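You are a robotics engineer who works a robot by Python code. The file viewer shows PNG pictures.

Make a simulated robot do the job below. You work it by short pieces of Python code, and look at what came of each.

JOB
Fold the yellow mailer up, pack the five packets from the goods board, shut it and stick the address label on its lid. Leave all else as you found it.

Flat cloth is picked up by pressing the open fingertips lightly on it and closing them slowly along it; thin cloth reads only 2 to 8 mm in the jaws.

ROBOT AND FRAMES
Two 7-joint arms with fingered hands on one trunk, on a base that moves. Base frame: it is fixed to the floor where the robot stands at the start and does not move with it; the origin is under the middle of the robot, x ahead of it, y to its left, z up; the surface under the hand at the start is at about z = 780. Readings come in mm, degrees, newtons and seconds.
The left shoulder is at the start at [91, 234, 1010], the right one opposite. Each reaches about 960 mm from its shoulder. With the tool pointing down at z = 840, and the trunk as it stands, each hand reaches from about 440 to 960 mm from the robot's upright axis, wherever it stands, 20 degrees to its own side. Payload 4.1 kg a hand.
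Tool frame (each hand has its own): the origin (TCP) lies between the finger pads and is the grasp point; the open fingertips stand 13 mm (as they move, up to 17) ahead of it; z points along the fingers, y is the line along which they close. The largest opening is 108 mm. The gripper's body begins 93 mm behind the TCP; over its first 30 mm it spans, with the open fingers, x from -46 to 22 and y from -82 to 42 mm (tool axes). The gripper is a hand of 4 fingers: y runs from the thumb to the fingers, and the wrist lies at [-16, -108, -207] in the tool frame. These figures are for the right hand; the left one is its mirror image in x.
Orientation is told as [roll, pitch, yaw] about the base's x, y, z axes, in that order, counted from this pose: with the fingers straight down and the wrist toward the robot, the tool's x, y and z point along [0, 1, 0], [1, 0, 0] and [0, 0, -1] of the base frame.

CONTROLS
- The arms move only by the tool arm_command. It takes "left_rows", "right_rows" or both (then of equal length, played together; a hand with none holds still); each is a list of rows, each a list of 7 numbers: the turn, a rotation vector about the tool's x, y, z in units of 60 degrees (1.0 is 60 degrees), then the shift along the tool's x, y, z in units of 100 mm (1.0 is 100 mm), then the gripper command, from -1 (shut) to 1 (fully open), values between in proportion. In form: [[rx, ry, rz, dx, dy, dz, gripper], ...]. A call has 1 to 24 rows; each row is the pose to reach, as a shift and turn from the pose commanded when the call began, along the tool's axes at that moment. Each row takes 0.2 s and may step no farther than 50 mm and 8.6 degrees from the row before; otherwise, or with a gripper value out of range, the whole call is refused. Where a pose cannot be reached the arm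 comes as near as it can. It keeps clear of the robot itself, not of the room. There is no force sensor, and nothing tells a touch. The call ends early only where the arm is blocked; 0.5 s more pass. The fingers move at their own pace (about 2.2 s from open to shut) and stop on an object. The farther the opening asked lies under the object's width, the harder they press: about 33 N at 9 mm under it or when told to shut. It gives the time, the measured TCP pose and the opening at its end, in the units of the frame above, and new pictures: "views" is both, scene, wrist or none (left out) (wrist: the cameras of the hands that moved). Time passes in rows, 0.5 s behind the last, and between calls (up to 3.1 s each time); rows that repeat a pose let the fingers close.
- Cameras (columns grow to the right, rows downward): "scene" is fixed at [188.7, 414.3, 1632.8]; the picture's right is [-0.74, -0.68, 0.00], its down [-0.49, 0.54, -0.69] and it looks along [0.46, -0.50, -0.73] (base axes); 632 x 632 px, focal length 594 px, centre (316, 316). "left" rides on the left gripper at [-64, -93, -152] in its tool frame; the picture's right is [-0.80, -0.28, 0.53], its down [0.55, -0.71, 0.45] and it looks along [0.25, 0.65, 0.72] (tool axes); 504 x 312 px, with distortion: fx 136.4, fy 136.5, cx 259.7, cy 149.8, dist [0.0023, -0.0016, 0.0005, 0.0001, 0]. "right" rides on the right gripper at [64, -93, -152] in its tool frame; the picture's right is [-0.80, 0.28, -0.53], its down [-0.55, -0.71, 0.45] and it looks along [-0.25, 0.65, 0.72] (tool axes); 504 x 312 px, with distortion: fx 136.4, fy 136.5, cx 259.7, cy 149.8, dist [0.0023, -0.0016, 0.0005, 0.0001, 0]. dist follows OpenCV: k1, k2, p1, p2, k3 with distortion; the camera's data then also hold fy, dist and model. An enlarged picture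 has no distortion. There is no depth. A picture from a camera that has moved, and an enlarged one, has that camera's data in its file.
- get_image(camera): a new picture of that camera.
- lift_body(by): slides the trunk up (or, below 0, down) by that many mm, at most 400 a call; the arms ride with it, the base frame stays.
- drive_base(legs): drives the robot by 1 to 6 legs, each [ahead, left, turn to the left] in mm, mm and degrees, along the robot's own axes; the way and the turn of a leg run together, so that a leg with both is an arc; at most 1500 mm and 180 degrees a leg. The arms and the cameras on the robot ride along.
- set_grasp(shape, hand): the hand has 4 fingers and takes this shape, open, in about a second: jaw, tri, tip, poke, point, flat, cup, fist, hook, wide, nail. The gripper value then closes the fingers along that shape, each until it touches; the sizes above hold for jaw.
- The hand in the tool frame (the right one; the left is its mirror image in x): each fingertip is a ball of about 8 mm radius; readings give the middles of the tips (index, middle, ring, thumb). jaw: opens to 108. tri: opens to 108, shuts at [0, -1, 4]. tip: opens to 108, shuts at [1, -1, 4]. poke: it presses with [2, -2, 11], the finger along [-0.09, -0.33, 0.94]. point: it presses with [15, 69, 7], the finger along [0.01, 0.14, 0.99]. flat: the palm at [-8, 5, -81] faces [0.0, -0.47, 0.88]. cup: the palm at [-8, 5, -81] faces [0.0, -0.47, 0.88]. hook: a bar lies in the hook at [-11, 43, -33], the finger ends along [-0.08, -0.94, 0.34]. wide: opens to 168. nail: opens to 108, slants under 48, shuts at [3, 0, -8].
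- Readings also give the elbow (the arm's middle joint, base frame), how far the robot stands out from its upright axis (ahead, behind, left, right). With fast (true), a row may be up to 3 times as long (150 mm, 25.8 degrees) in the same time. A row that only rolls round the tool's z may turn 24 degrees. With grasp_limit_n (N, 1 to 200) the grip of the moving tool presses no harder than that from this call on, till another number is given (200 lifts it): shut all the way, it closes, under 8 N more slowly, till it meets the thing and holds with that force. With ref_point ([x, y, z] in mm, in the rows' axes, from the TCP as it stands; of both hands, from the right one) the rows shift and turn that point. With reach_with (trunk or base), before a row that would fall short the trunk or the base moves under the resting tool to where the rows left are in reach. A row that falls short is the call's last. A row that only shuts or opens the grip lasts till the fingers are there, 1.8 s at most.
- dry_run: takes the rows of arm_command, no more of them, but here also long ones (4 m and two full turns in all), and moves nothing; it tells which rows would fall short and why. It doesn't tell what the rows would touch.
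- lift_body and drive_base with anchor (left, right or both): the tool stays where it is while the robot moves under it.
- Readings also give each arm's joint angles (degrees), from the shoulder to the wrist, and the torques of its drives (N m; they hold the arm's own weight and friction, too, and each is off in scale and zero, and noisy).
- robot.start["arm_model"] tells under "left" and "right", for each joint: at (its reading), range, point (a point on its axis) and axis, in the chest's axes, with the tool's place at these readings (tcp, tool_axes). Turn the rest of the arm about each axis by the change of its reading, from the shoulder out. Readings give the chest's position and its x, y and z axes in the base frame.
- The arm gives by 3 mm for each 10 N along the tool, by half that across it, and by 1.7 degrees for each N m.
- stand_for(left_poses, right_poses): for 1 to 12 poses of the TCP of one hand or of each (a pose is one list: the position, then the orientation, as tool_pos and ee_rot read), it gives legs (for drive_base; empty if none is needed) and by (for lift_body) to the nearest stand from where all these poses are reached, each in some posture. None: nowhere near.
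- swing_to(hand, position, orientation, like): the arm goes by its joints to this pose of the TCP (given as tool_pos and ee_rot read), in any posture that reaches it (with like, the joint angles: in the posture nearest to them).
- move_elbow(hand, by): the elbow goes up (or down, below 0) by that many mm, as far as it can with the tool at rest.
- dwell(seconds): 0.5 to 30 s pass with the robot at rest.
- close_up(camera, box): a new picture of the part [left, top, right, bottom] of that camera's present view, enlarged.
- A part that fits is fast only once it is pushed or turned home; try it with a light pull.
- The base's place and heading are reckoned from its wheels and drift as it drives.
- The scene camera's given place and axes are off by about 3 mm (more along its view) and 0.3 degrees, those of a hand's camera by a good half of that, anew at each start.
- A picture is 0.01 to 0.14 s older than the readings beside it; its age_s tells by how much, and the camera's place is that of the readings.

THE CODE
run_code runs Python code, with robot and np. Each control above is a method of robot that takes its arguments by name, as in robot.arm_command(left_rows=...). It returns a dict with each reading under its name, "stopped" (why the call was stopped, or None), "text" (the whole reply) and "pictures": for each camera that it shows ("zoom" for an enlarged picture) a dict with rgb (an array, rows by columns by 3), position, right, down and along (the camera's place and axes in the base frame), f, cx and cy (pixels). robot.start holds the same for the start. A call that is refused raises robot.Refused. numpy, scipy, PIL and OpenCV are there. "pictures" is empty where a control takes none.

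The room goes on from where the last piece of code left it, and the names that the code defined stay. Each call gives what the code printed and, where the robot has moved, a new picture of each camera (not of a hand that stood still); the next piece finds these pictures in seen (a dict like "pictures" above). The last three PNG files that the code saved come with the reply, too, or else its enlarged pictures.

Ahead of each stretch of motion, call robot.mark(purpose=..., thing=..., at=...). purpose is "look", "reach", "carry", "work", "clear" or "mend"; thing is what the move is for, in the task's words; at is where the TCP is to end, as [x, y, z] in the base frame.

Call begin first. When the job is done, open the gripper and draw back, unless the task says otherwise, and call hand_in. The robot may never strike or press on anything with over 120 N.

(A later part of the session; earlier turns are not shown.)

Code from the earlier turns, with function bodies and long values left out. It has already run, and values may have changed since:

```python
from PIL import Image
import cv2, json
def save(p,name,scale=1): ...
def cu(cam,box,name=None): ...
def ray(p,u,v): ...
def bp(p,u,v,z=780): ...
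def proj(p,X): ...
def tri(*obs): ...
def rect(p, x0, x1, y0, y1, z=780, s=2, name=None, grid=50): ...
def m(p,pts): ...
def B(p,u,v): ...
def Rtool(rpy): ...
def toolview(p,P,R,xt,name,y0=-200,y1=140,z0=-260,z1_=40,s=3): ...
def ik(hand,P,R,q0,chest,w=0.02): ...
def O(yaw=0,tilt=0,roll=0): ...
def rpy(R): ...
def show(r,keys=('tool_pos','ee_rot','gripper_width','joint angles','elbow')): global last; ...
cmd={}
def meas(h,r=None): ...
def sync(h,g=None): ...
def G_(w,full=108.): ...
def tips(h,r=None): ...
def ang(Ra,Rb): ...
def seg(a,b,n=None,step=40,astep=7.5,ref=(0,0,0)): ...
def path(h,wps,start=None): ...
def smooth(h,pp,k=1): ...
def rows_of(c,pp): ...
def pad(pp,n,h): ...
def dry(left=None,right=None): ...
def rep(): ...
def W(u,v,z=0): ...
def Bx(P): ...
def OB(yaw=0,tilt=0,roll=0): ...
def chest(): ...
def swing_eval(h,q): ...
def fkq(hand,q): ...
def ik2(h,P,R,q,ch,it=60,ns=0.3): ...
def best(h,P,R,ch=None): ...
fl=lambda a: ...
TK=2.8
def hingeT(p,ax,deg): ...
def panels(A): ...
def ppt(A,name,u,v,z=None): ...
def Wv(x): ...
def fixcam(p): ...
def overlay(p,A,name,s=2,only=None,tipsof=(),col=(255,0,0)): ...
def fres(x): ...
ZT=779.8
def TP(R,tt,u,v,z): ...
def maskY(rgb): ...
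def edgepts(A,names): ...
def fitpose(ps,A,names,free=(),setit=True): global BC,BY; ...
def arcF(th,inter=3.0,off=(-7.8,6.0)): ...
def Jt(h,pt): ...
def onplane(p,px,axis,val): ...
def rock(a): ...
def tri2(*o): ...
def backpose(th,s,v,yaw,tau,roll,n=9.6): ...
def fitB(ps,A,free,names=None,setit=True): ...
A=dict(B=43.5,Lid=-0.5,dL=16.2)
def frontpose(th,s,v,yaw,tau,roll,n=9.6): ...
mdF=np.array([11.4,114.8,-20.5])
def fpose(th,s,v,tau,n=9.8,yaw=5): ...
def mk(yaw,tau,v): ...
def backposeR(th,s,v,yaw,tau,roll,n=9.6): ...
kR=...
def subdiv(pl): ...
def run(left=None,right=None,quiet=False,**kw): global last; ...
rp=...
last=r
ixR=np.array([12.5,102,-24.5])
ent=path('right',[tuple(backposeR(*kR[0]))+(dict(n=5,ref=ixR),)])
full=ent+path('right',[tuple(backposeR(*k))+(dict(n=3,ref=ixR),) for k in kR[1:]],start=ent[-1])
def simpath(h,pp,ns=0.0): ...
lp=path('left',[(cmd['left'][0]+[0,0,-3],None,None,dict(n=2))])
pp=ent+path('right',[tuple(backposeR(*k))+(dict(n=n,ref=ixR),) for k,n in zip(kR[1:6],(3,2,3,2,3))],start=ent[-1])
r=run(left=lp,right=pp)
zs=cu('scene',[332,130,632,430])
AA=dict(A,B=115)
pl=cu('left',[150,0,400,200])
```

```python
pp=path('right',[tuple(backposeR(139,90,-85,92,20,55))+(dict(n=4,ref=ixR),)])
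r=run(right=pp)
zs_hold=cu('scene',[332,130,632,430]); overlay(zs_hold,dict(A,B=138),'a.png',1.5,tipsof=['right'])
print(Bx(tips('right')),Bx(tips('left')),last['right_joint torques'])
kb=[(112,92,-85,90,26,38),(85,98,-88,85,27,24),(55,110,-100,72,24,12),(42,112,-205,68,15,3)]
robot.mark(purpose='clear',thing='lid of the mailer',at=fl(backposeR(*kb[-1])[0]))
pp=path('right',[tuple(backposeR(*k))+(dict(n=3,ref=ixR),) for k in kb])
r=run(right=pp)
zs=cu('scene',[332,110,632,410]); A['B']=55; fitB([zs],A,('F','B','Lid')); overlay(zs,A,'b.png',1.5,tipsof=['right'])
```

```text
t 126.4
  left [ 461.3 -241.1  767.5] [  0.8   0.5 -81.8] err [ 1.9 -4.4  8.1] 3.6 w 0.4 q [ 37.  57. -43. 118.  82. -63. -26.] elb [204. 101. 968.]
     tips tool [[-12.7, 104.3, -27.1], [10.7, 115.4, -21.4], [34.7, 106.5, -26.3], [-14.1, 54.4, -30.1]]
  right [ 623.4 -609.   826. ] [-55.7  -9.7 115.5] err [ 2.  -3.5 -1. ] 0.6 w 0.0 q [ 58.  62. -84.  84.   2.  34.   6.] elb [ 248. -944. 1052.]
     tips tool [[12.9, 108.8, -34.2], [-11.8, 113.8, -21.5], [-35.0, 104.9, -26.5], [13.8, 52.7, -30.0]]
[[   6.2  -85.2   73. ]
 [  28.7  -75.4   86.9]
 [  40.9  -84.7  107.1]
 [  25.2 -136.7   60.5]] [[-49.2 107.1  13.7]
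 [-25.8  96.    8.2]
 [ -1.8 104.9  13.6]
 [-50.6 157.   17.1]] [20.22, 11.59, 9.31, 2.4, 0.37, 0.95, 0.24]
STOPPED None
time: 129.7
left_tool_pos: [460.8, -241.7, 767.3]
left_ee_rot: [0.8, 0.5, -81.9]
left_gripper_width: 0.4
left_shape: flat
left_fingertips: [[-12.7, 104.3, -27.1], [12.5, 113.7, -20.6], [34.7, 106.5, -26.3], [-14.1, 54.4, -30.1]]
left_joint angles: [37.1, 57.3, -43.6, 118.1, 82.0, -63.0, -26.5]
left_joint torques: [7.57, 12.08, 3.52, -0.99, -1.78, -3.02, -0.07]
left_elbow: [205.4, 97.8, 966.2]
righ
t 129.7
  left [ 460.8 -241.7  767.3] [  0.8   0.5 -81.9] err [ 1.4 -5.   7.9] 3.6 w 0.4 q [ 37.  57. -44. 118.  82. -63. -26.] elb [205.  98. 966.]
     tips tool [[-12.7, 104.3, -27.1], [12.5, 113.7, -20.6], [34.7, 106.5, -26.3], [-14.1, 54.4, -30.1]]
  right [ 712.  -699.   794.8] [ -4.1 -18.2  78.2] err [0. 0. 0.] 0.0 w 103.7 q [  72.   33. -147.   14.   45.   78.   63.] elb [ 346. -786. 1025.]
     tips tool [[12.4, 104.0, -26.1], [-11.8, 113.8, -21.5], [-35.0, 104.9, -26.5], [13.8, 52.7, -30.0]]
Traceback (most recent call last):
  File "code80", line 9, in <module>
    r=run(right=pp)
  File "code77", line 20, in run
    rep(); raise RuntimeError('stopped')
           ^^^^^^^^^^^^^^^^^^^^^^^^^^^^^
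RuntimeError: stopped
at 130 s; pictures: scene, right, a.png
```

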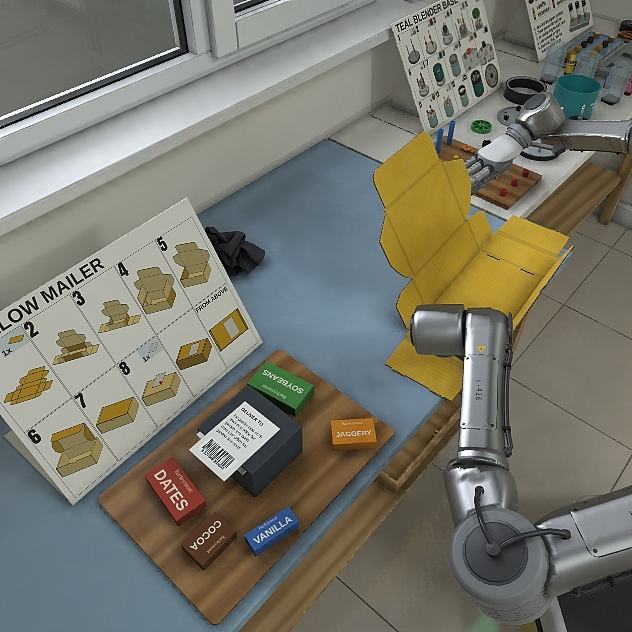

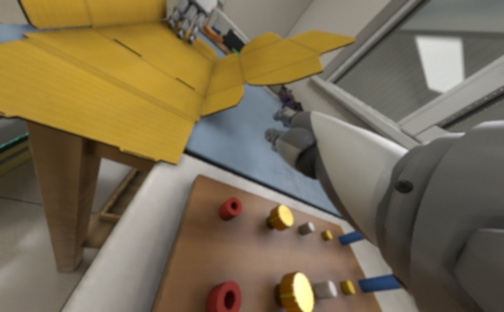

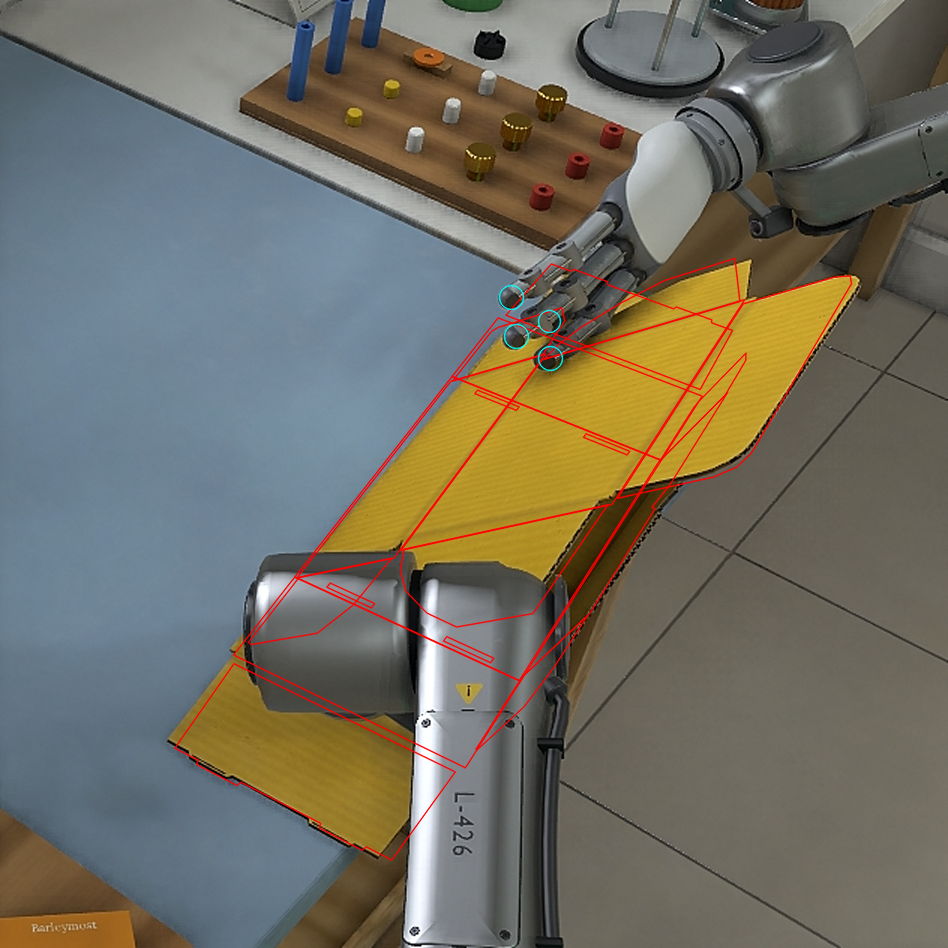

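```python
print(last['text'][-500:])
zs=cu('scene',[332,110,632,410]); A['B']=58; BY=7.5; fitB([zs],A,('F','B','Lid')); overlay(zs,A,'b.png',1.5,tipsof=['right'])
print(A,Bx(tips('right')))
pr=cu('right',[0,0,380,312]); overlay(pr,A,'c.png',2)
```

```text
ht_elbow: [345.7, -786.0, 1024.7]
right hand out of reach, approached as far as the arm can: row 12 (row 12: joint 3 at its end (1 is at the shoulder); short by 21.0 mm and 3.0 degrees)
right joints allow a turn about the tool's z of: [0.0, 0.0]
trunk travel left (down, up): [-622.0, 318.0]
robot x, y, heading: [-89.8, -423.9, -0.5]
stands out: [861.0, 289.0, 605.0, 515.0]
chest position: [-84.2, -426.0, 1115.4]
chest axes: [[1.0, -0.0092, -0.0028], [0.0092, 1.0, 0.0004], [0.0028, -0.0005, 1.0]]
fit [523.84, -446.34, 5.9, 70.75, 56.23, 0.6] inliers 312 of 508
{'B': np.float64(56.233773049124316), 'Lid': np.float64(0.59886888011153), 'dL': 16.2, 'F': np.float64(70.74640326981567)} [[ 175.3 -179.7   71.4]
 [ 201.7 -177.4   71.7]
 [ 220.2 -194.4   75.3]
 [ 158.5 -226.7   58.9]]
at 130 s; pictures: b.png, c.png
```

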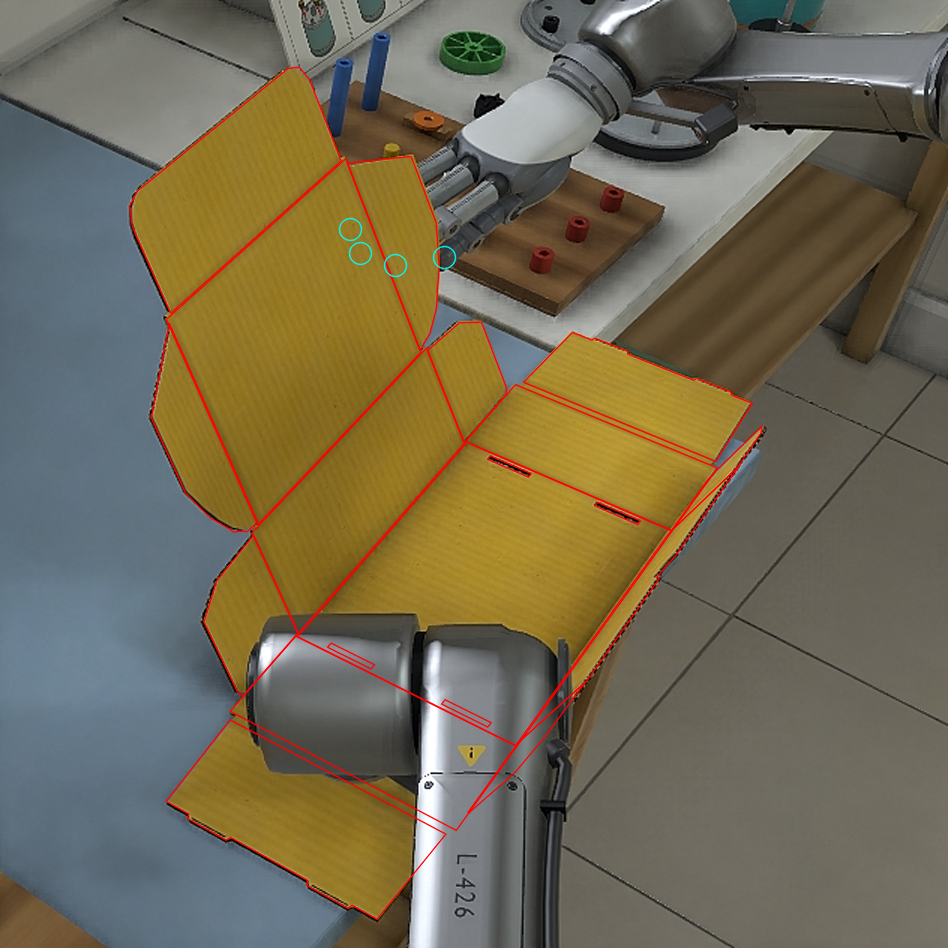

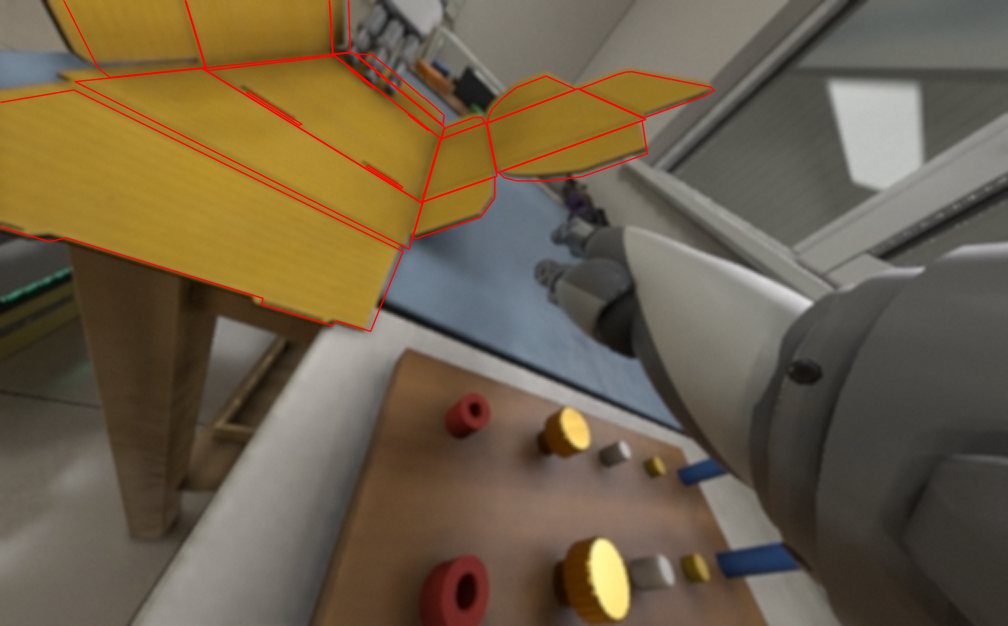

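```python
TIPS={'right':np.array([[12.5,104,-26.1],[-11.6,114,-21],[-35,105,-26.3],[13.8,52.7,-30]]),'left':np.array([[-12.6,104,-26.5],[11.4,114.6,-20.6],[35.5,106,-26],[-13.8,53.5,-30.2]])}
def Wd(d): return Wv(np.array(d,float))-W(0,0,0)
def earpose(h,side,fb,wall,e,yaw,s=22,t=50,gap=0,tau=0,roll=0):
    # side +1 left, -1 right; fb +1 back, -1 front
    B_=np.radians(wall); E_=np.radians(e)
    H=np.array([fb*75.3,side*114.3,1.4]); w=np.array([fb*np.cos(B_),0,np.sin(B_)]); nin=np.array([-fb*np.sin(B_),0,np.cos(B_)]); o=np.array([0,side,0.])
    a=np.cos(E_)*o+np.sin(E_)*nin; nout=np.sin(E_)*o-np.cos(E_)*nin
    R=OB(yaw,tau,roll); T=TIPS[h]@R.T
    lead=T[0] if fb>0 else T[2]; k=np.clip(e/70,0,1)*0.5+np.clip((e-80)/50,0,1)*0.4
    ref=lead*(1-k)+T[1]*k
    X=Wv(H+s*w+t*a); nw=Wd(nout)
    P=X-ref; d=((P+T[:3]-X)@nw).min(); P=P+nw*(9.6+gap-d)
    return [P,R,1.0]
def ftips(h,pose): return Bx(pose[0]+TIPS[h]@pose[1].T)
eb=[earpose('right',-1,1,56,0,80,s=27,t=57,gap=10)]+[earpose('right',-1,1,b_,e,y,s=s_,t=t_) for b_,e,y,s_,t_ in ((60,2,80,24,57),(66,20,82,20,56),(66,45,84,20,54),(64,70,84,22,52),(62,95,80,24,50),(60,118,68,26,50),(58,136,57,28,52))]
ef=[earpose('right',-1,-1,71,0,80,s=22,t=57,gap=10)]+[earpose('right',-1,-1,b_,e,y,s=s_,t=t_) for b_,e,y,s_,t_ in ((74,2,80,21,57),(80,20,84,19,56),(80,45,88,20,54),(78,70,94,22,52),(76,95,100,24,50),(74,118,110,26,50),(72,136,120,28,52))]
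for L in (eb,ef):
    for p in L:
        q,e,mg,pts=best('right',p[0],p[1]); print(ftips('right',p).round(0).tolist(),round(e),round(mg))
    print()
out=[eb[0][0]+Wd([5,-45,25]),eb[0][1],1.0]
rp=path('right',[tuple(out),tuple(eb[0])+(dict(n=3),)])
rp2=path('right',[tuple(p)+(dict(n=2,ref=TIPS['right'][1]),) for p in eb[1:]],start=rp[-1])
dry(right=rp+rp2)
```

```text
[[107.0, -171.0, 13.0], [132.0, -166.0, 8.0], [154.0, -179.0, 13.0], [96.0, -222.0, 17.0]] 0 45
[[94.0, -172.0, 18.0], [119.0, -166.0, 13.0], [141.0, -179.0, 18.0], [84.0, -222.0, 22.0]] 0 46
[[73.0, -172.0, 23.0], [98.0, -166.0, 18.0], [120.0, -178.0, 24.0], [65.0, -223.0, 27.0]] 0 47
[[49.0, -164.0, 33.0], [74.0, -157.0, 28.0], [97.0, -168.0, 33.0], [43.0, -215.0, 37.0]] 0 46
[[32.0, -146.0, 44.0], [57.0, -138.0, 38.0], [79.0, -149.0, 44.0], [25.0, -196.0, 47.0]] 0 47
[[26.0, -126.0, 50.0], [51.0, -120.0, 45.0], [73.0, -133.0, 50.0], [16.0, -176.0, 54.0]] 0 50
[[24.0, -102.0, 53.0], [50.0, -101.0, 48.0], [69.0, -118.0, 53.0], [4.0, -149.0, 57.0]] 0 39
[[30.0, -80.0, 53.0], [55.0, -85.0, 48.0], [70.0, -105.0, 53.0], [1.0, -123.0, 57.0]] 0 30

[[-148.0, -164.0, 16.0], [-122.0, -158.0, 11.0], [-101.0, -171.0, 16.0], [-158.0, -214.0, 20.0]] 0 23
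[[-135.0, -165.0, 19.0], [-110.0, -159.0, 14.0], [-88.0, -172.0, 19.0], [-146.0, -215.0, 23.0]] 0 25
[[-115.0, -169.0, 22.0], [-90.0, -161.0, 17.0], [-68.0, -173.0, 22.0], [-122.0, -220.0, 26.0]] 0 32
[[-90.0, -164.0, 28.0], [-66.0, -155.0, 23.0], [-43.0, -165.0, 28.0], [-93.0, -215.0, 32.0]] 0 39
[[-71.0, -150.0, 35.0], [-48.0, -138.0, 30.0], [-24.0, -145.0, 35.0], [-69.0, -201.0, 39.0]] 0 45
[[-63.0, -134.0, 40.0], [-41.0, -120.0, 35.0], [-16.0, -125.0, 40.0], [-55.0, -185.0, 44.0]] 0 43
[[-59.0, -119.0, 44.0], [-40.0, -101.0, 39.0], [-14.0, -102.0, 44.0], [-42.0, -168.0, 48.0]] 0 41
[[-60.0, -106.0, 46.0], [-44.0, -85.0, 41.0], [-20.0, -81.0, 46.0], [-36.0, -151.0, 50.0]] 0 35

every row is in reach
right fingertips at the last pose, as now bent (base frame): [[558.0, -523.0, 833.0], [585.0, -525.0, 829.0], [601.0, -544.0, 834.0], [534.0, -568.0, 838.0]]
at 130 s; pictures: scene
```

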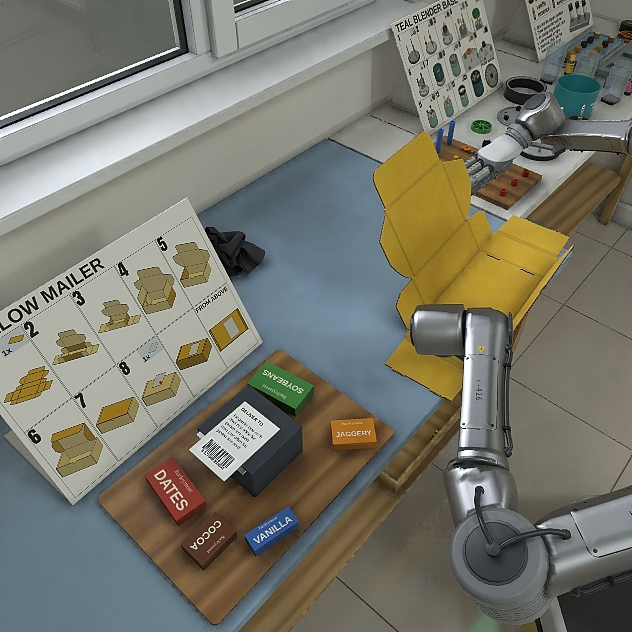

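```python
eb[0]=earpose('right',-1,1,56,0,80,s=32,t=57,gap=10)
RLh=OB(-90,-4)
lp=path('left',[(cmd['left'][0]+[0,0,24],OB(-90,-1),None,dict(n=2,ref=mdF)),(TP(RLh,mdF,-4,0,17),RLh,None,dict(n=3,ref=mdF)),(TP(RLh,mdF,-4,0,-8),RLh,None,dict(n=3))])
robot.mark(purpose='reach',thing='right back ear',at=fl(eb[0][0]))
rp=path('right',[tuple(eb[0])+(dict(n=8,ref=TIPS['right'][0]),)])
r=run(left=lp,right=rp)
print(Bx(tips('right')),Bx(tips('left')))
robot.mark(purpose='work',thing='fold the right back ear in',at=fl(eb[-1][0]))
rp2=path('right',[tuple(p)+(dict(n=2,ref=TIPS['right'][1]),) for p in eb[1:5]])
r=run(right=rp2)
zs=cu('scene',[372,130,612,370]); AA=dict(A,B=64,eBR=70); overlay(zs,AA,'a.png',1.5,tipsof=['right'])
pr=cu('right',[100,20,340,220]); overlay(pr,AA,'c.png',2)
```

```text
t 132.5
  left [ 497.8 -335.4  765.5] [  0.6   0.8 -84. ] err [ 1.2 -2.8  6.1] 3.3 w 0.4 q [ 46.  45. -49. 110.  77. -66. -22.] elb [267.  26. 943.]
     tips tool [[-12.8, 102.9, -24.7], [11.5, 117.4, -23.4], [34.8, 104.2, -24.8], [-14.1, 54.4, -30.1]]
  right [ 651.7 -710.   772.7] [-0.2  0.1 86. ] err [-3.6  0.1  2. ] 0.2 w 0.1 q [  85.   44. -135.   45.    8.   61.   66.] elb [ 349. -826. 1124.]
     tips tool [[12.4, 104.0, -26.1], [-11.8, 113.8, -21.5], [-35.0, 104.9, -26.5], [13.8, 52.7, -30.0]]
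[[ 105.7 -170.8   18.8]
 [ 131.2 -165.3   14.2]
 [ 152.5 -178.    19.3]
 [  95.5 -221.    22.8]] [[-27.4   9.8   8.8]
 [ -3.   -4.7   7.6]
 [ 20.2   8.5   9.4]
 [-28.8  58.2  14.9]]
t 134.7
  left [ 495.6 -337.5  767.9] [  0.7   0.3 -84.9] err [-1.  -4.9  8.5] 3.9 w 0.4 q [ 46.  45. -49. 110.  78. -66. -23.] elb [270.  26. 945.]
     tips tool [[-11.8, 102.1, -23.9], [8.0, 115.3, -21.6], [34.3, 106.0, -26.1], [-14.1, 54.4, -30.1]]
  right [ 580.4 -692.8  799.9] [-0.3  0.1 88.8] err [-2.2 -1.   2.6] 1.1 w 0.1 q [  88.   58. -124.   70.  -10.   50.   73.] elb [ 309. -888. 1168.]
     tips tool [[12.0, 107.3, -33.1], [-11.8, 113.8, -21.5], [-35.0, 104.9, -26.5], [14.6, 53.0, -28.7]]
at 135 s; pictures: scene, right, left, a.png, c.png
```

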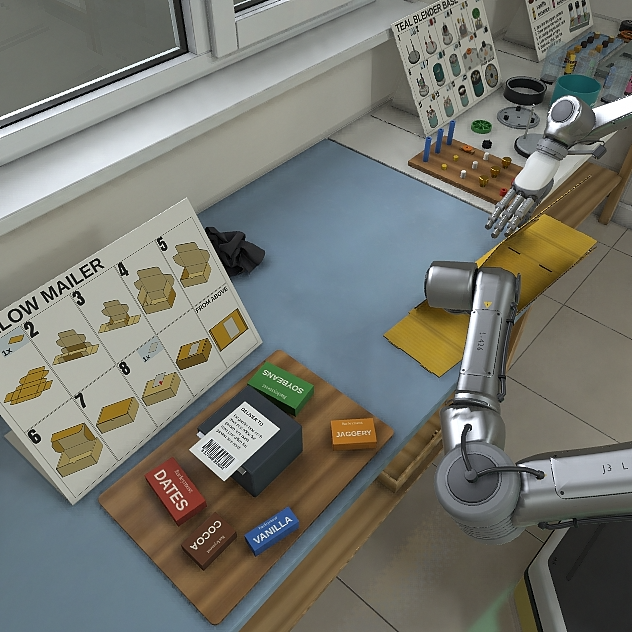

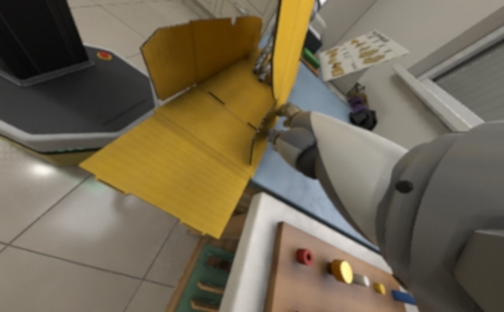

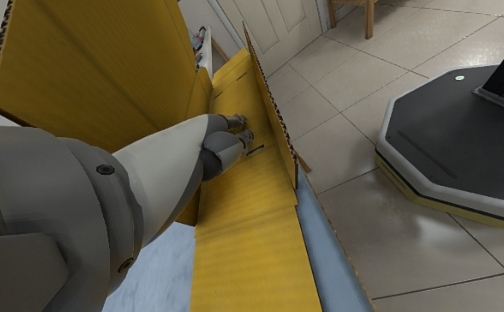

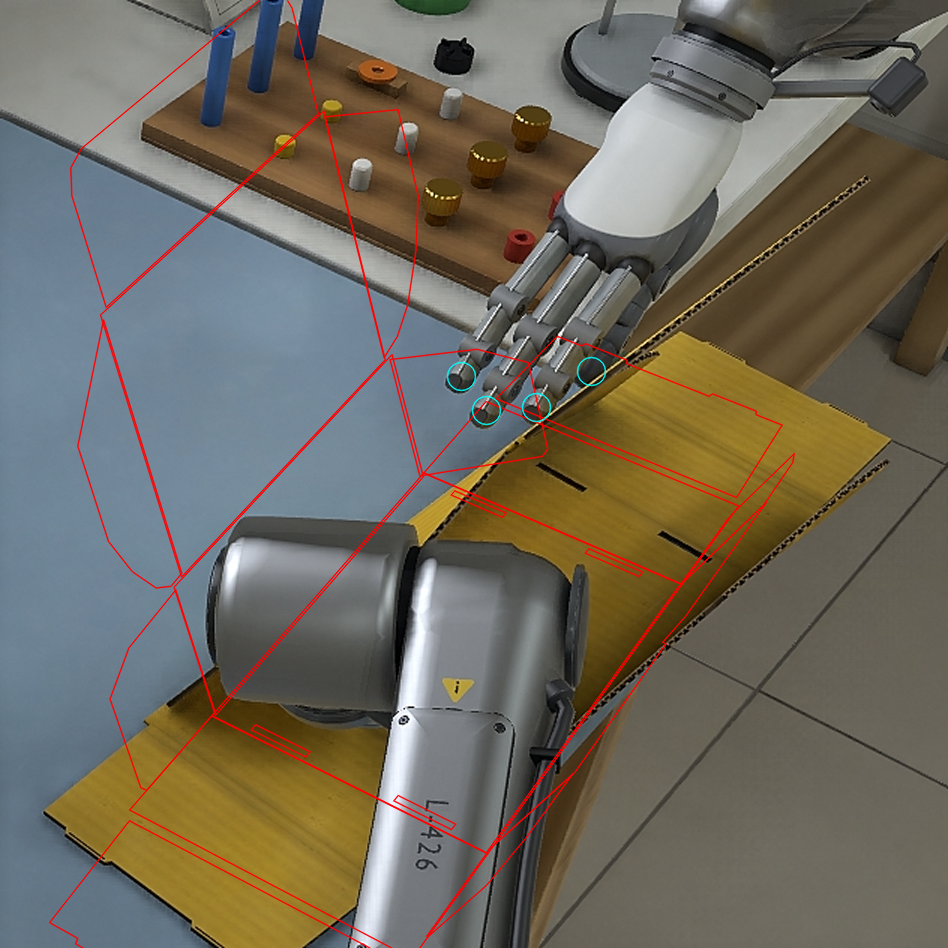

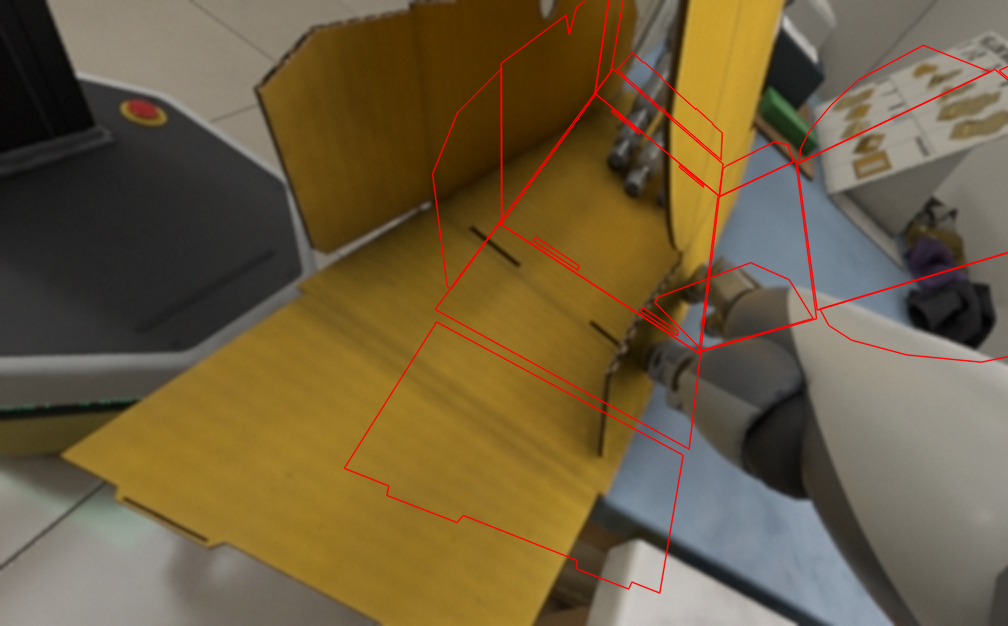

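```python
zs=cu('scene',[352,150,632,430])
BY=-8; BC=np.array([522,-446,0.]); A.update(B=107,eBR=12)
fitB([zs],A,('F',),names=['iL','iR','oL','oR','slotRn','slotRf','F','eFR'])
overlay(zs,A,'b.png',1.5,tipsof=['right']); overlay(pr,A,'c.png',2)
print(Bx(tips('right')),Bx(tips('left')),last['right_joint torques'])
```

```text
fit [523.96, -439.73, -3.6, 70.25] inliers 99 of 256
[[  55.6 -142.3   52.9]
 [  79.1 -134.8   41.5]
 [ 102.7 -142.7   46.6]
 [  55.3 -196.6   48.6]] [[-31.2  -2.6  11.3]
 [ -9.6 -12.7   9.2]
 [ 14.9   0.5  14.1]
 [-40.8  44.1  17.7]] [22.14, 5.82, 7.02, 0.44, 0.46, 1.73, -0.2]
at 135 s; pictures: b.png, c.png
```

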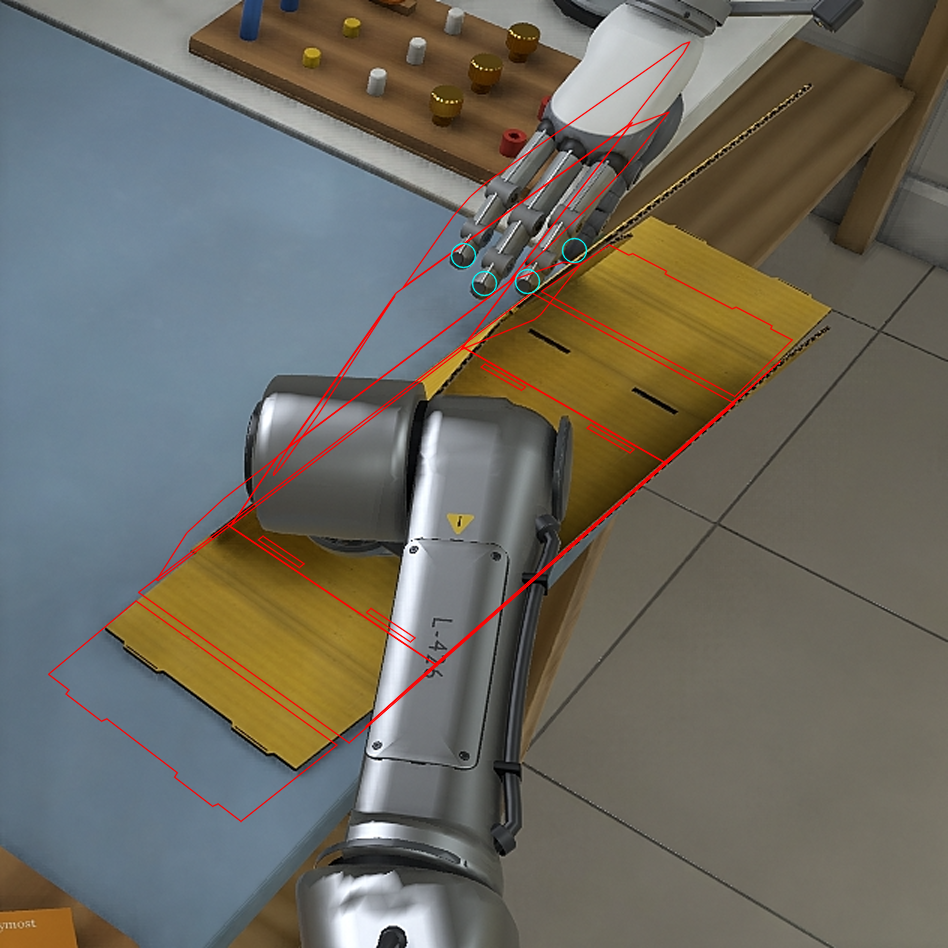

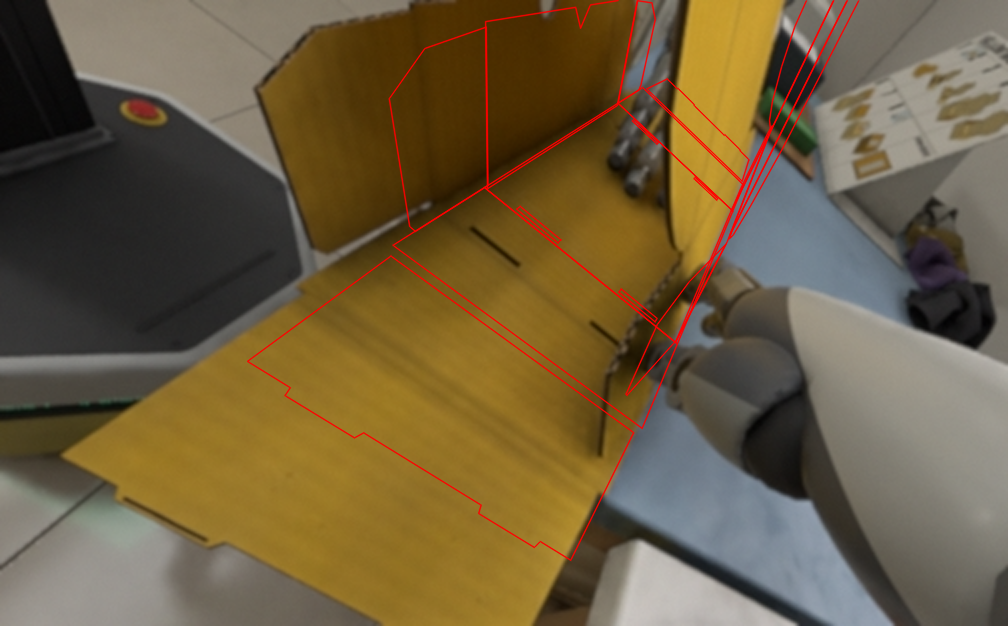

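```python
def seed(p,obs,s=1.5,z=None):
    global BC,BY
    p=fixcam(p); X=np.array([bp(p,u/s,v/s,ZT+TK if z is None else z)[:2] for _,(u,v) in obs]); M=np.array([m for m,_ in obs],float)
    xm,mm=X.mean(0),M.mean(0); a=X-xm;b=M-mm
    th=np.arctan2((b[:,0]*a[:,1]-b[:,1]*a[:,0]).sum(),(a*b).sum()); Rm=np.array([[np.cos(th),-np.sin(th)],[np.sin(th),np.cos(th)]])
    BC=np.r_[xm-Rm@mm,0]; BY=np.degrees(th); print('seed',BC,BY,np.abs(a-b@Rm.T).max())
seed(zs,[((39.2,-111.5),(549,341)),((-39.2,-111.5),(655,400)),((68.3,278),(106,628)),((-68.3,278),(296,769))])
A.update(B=112,eBR=8,Lid=0)
overlay(zs,A,'b.png',1.5,tipsof=['right']); overlay(pr,A,'c.png',2)
pl=cu('left',[60,0,400,312]); overlay(pl,A,'a.png',2)
print(Bx(tips('right')),Bx(tips('left')))
```

```text
seed [ 521.1 -489.2    0. ] -3.7939408784064237 1.7481012895944161
[[  55.6  -92.5   52.9]
 [  79.2  -85.    41.5]
 [ 102.7  -92.8   46.6]
 [  55.5 -146.9   48.6]] [[-31.6  46.8  11.3]
 [-10.   36.8   9.2]
 [ 14.5  50.1  14.1]
 [-41.3  93.5  17.7]]
at 135 s; pictures: b.png, c.png, a.png
```

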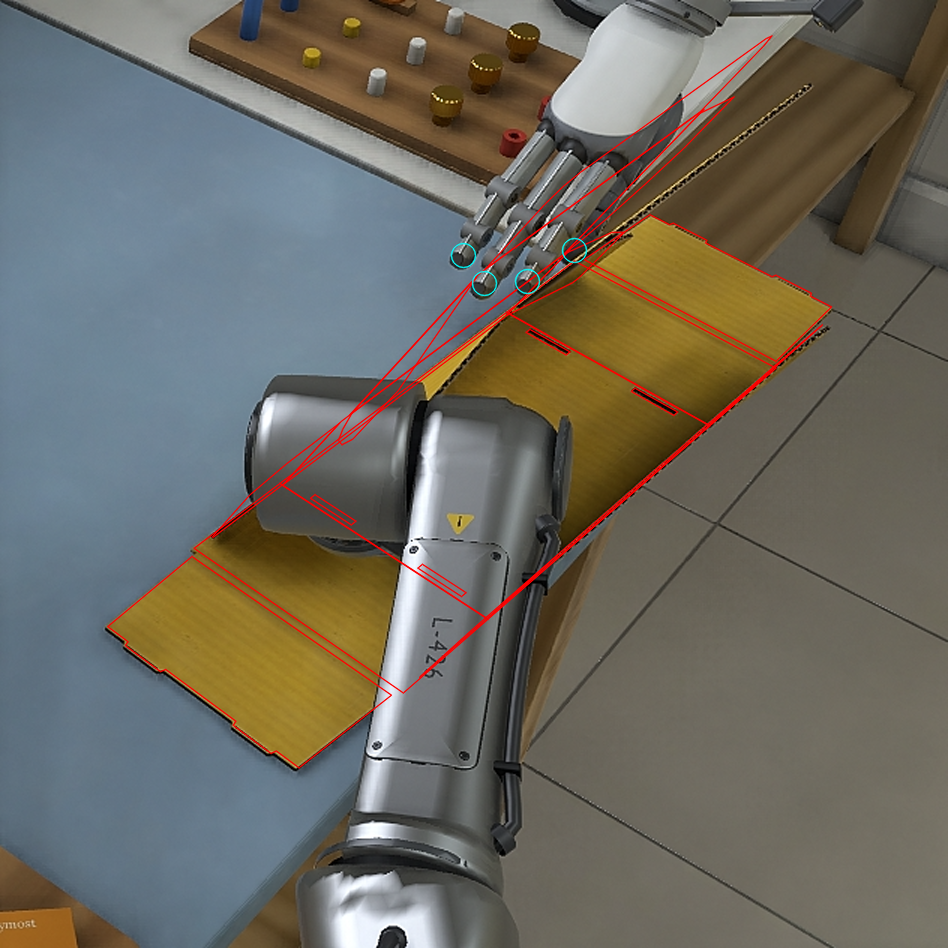

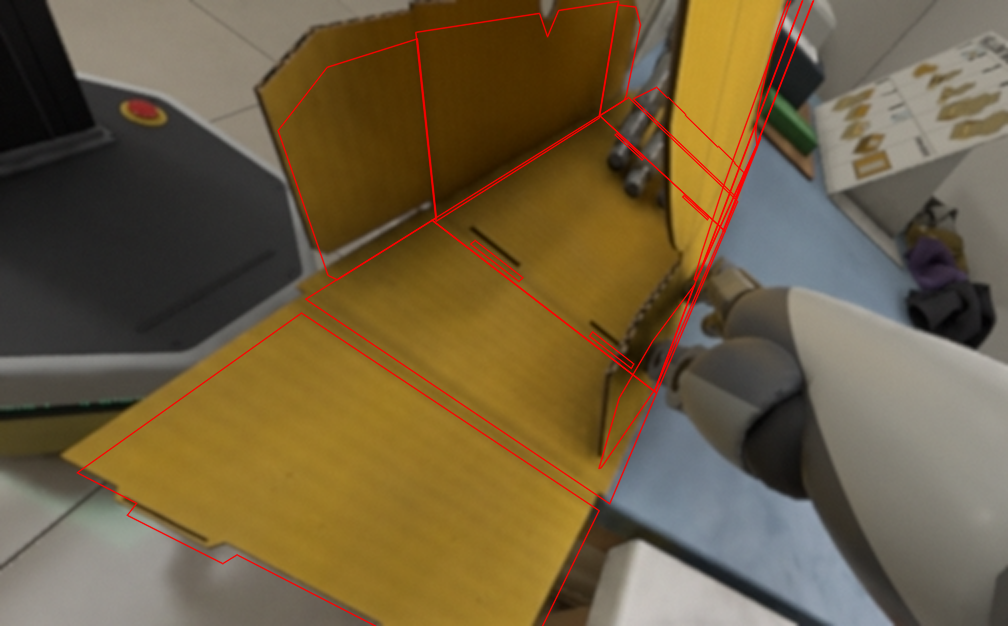

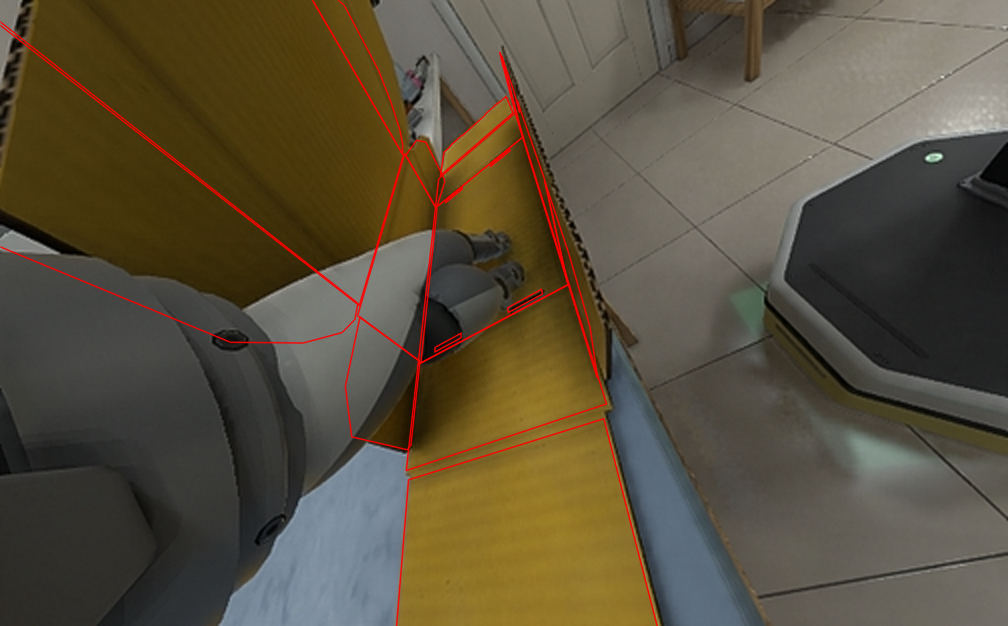

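```python
for _ in range(2): r=robot.dwell(seconds=30); last=r
zs=cu('scene',[352,150,632,430]); overlay(zs,A,'a.png',1.5,tipsof=['right'])
sync('right')
robot.mark(purpose='mend',thing='back off from the back wall',at=fl(W(130,-230,30)))
R_=OB(84,0)
rp=path('right',[(TP(R_,ixR,95,-100,52),R_,None,dict(n=3)),(TP(R_,ixR,130,-125,45),R_,None,dict(n=2)),(TP(R_,ixR,130,-165,45),R_,None,dict(n=2))])
dry(right=rp)
r=run(right=rp)
zs=cu('scene',[332,110,632,410]); A.update(B=60,eBR=3); fitB([zs],A,('F','B','Lid','dL')); overlay(zs,A,'b.png',1.5,tipsof=['right'])
pr=cu('right',[0,0,380,312]); overlay(pr,A,'c.png',2)
```

```text
every row is in reach
right fingertips at the last pose, as now bent (base frame): [[640.0, -660.0, 832.0], [667.0, -655.0, 822.0], [688.0, -667.0, 827.0], [632.0, -710.0, 831.0]]
t 197.4
  left [ 496.6 -336.4  767.3] [  0.8   0.4 -84.8] err [-0.  -3.8  7.9] 3.8 w 103.6 q [ 46.  45. -49. 110.  78. -66. -23.] elb [270.  25. 942.]
     tips tool [[-11.8, 103.4, -25.8], [12.5, 114.7, -21.1], [34.3, 106.0, -26.1], [-14.1, 54.4, -30.1]]
  right [ 636.1 -764.5  803. ] [-0.2  0.3 80.7] err [1.2 0.6 2.7] 0.6 w 0.1 q [  83.   54. -124.   50.   -4.   61.   73.] elb [ 318. -876. 1138.]
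     tips tool [[12.7, 104.2, -26.1], [-11.8, 113.8, -21.5], [-35.0, 104.9, -26.5], [14.2, 52.4, -29.3]]
fit [522.8, -487.55, -5.11, 68.38, 55.93, -1.02, 12.1] inliers 299 of 508
at 197 s; pictures: scene, right, left, a.png, b.png, c.png
```

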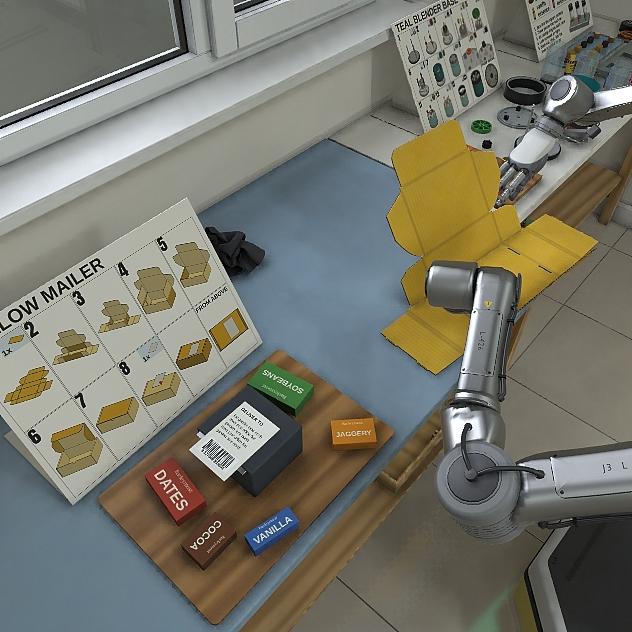

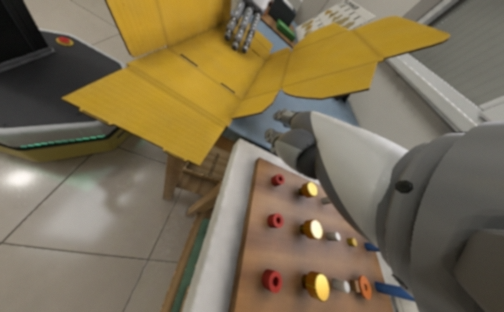

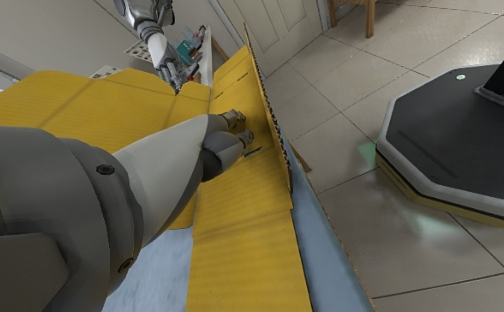

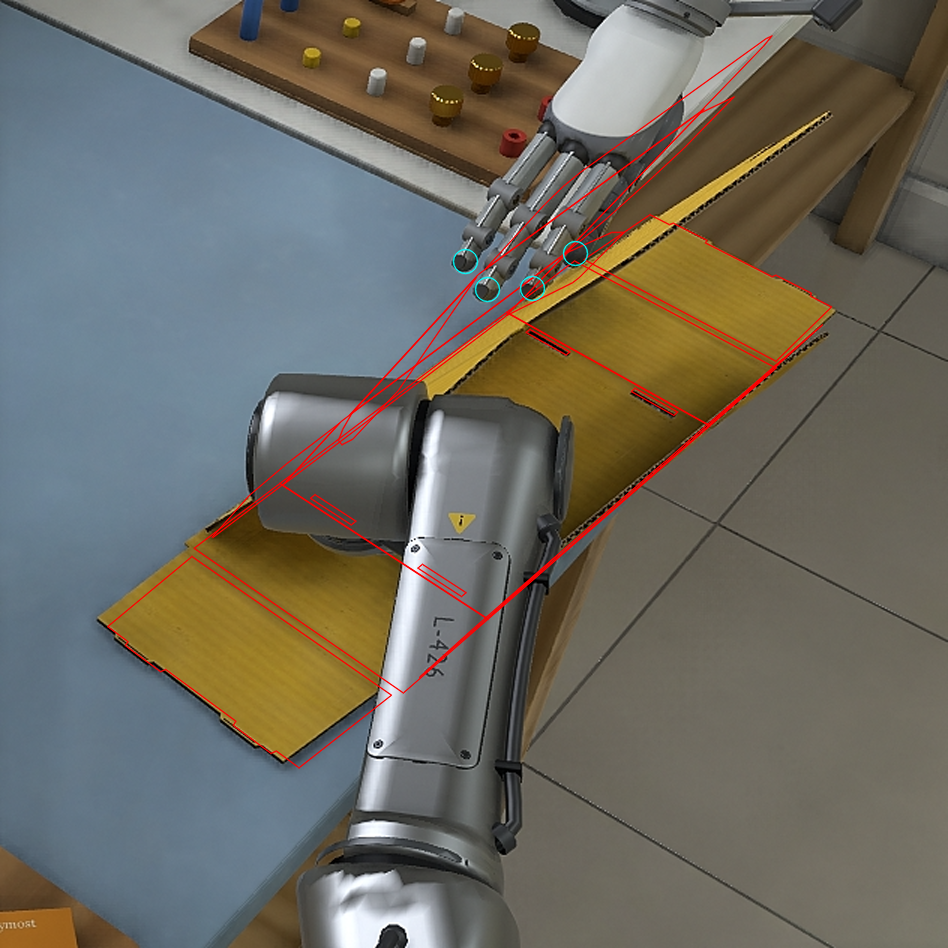

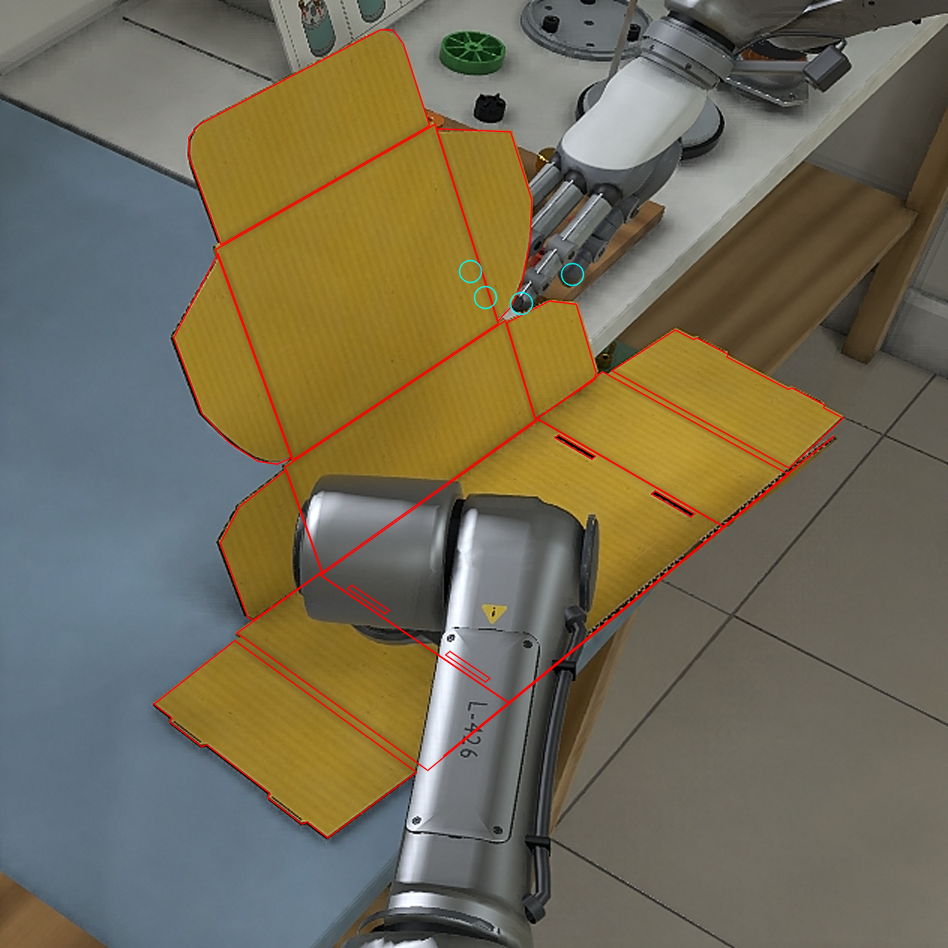

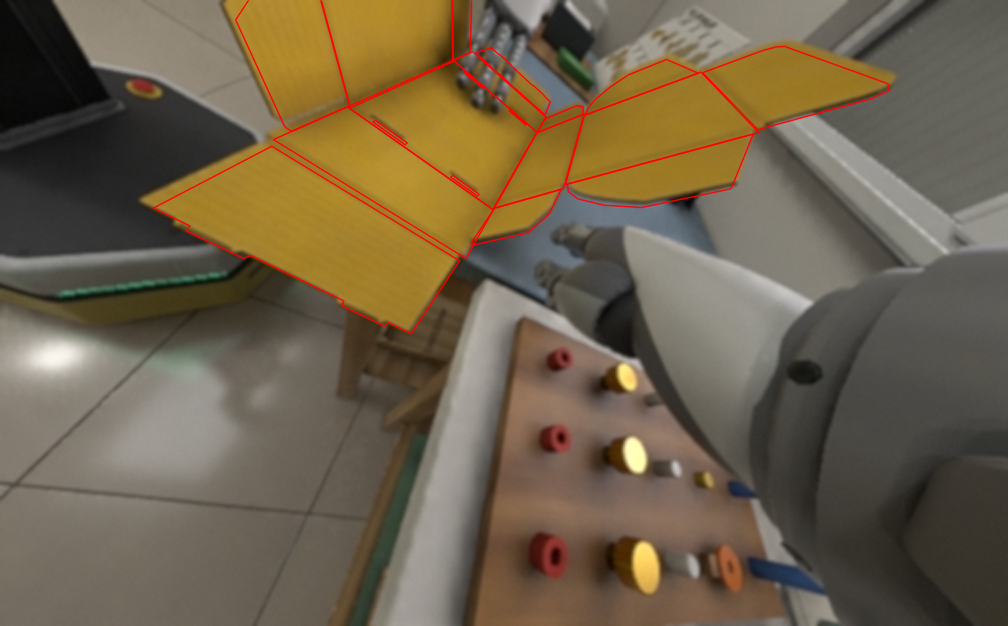

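```python
import inspect
r=robot.get_image(camera='scene'); ps=r['pictures']['scene']; 
Image.fromarray(cv2.resize(ps['rgb'],None,fx=1.6,fy=1.6,interpolation=cv2.INTER_CUBIC)).save('a.png')
p=cu('scene',[332,110,632,410]); overlay(p,A,'b.png',s=1.6,tipsof=['left','right'])
pl=robot.get_image(camera='left')['pictures']['left']; pr=robot.get_image(camera='right')['pictures']['right']
Image.fromarray(cv2.resize(np.vstack([pl['rgb'],pr['rgb']]),None,fx=2,fy=2,interpolation=cv2.INTER_CUBIC)).save('c.png')
rep()
```

```text
t 197.4
  left [ 496.6 -336.4  767.3] [  0.8   0.4 -84.8] err [-0.  -3.8  7.9] 3.8 w 103.6 q [ 46.  45. -49. 110.  78. -66. -23.] elb [270.  25. 942.]
     tips tool [[-11.8, 103.4, -25.8], [12.5, 114.7, -21.1], [34.3, 106.0, -26.1], [-14.1, 54.4, -30.1]]
  right [ 636.1 -764.5  803. ] [-0.2  0.3 80.7] err [1.2 0.6 2.7] 0.6 w 0.1 q [  83.   54. -124.   50.   -4.   61.   73.] elb [ 318. -876. 1138.]
     tips tool [[12.7, 104.2, -26.1], [-11.8, 113.8, -21.5], [-35.0, 104.9, -26.5], [14.2, 52.4, -29.3]]
at 197 s; pictures: a.png, b.png, c.png
```

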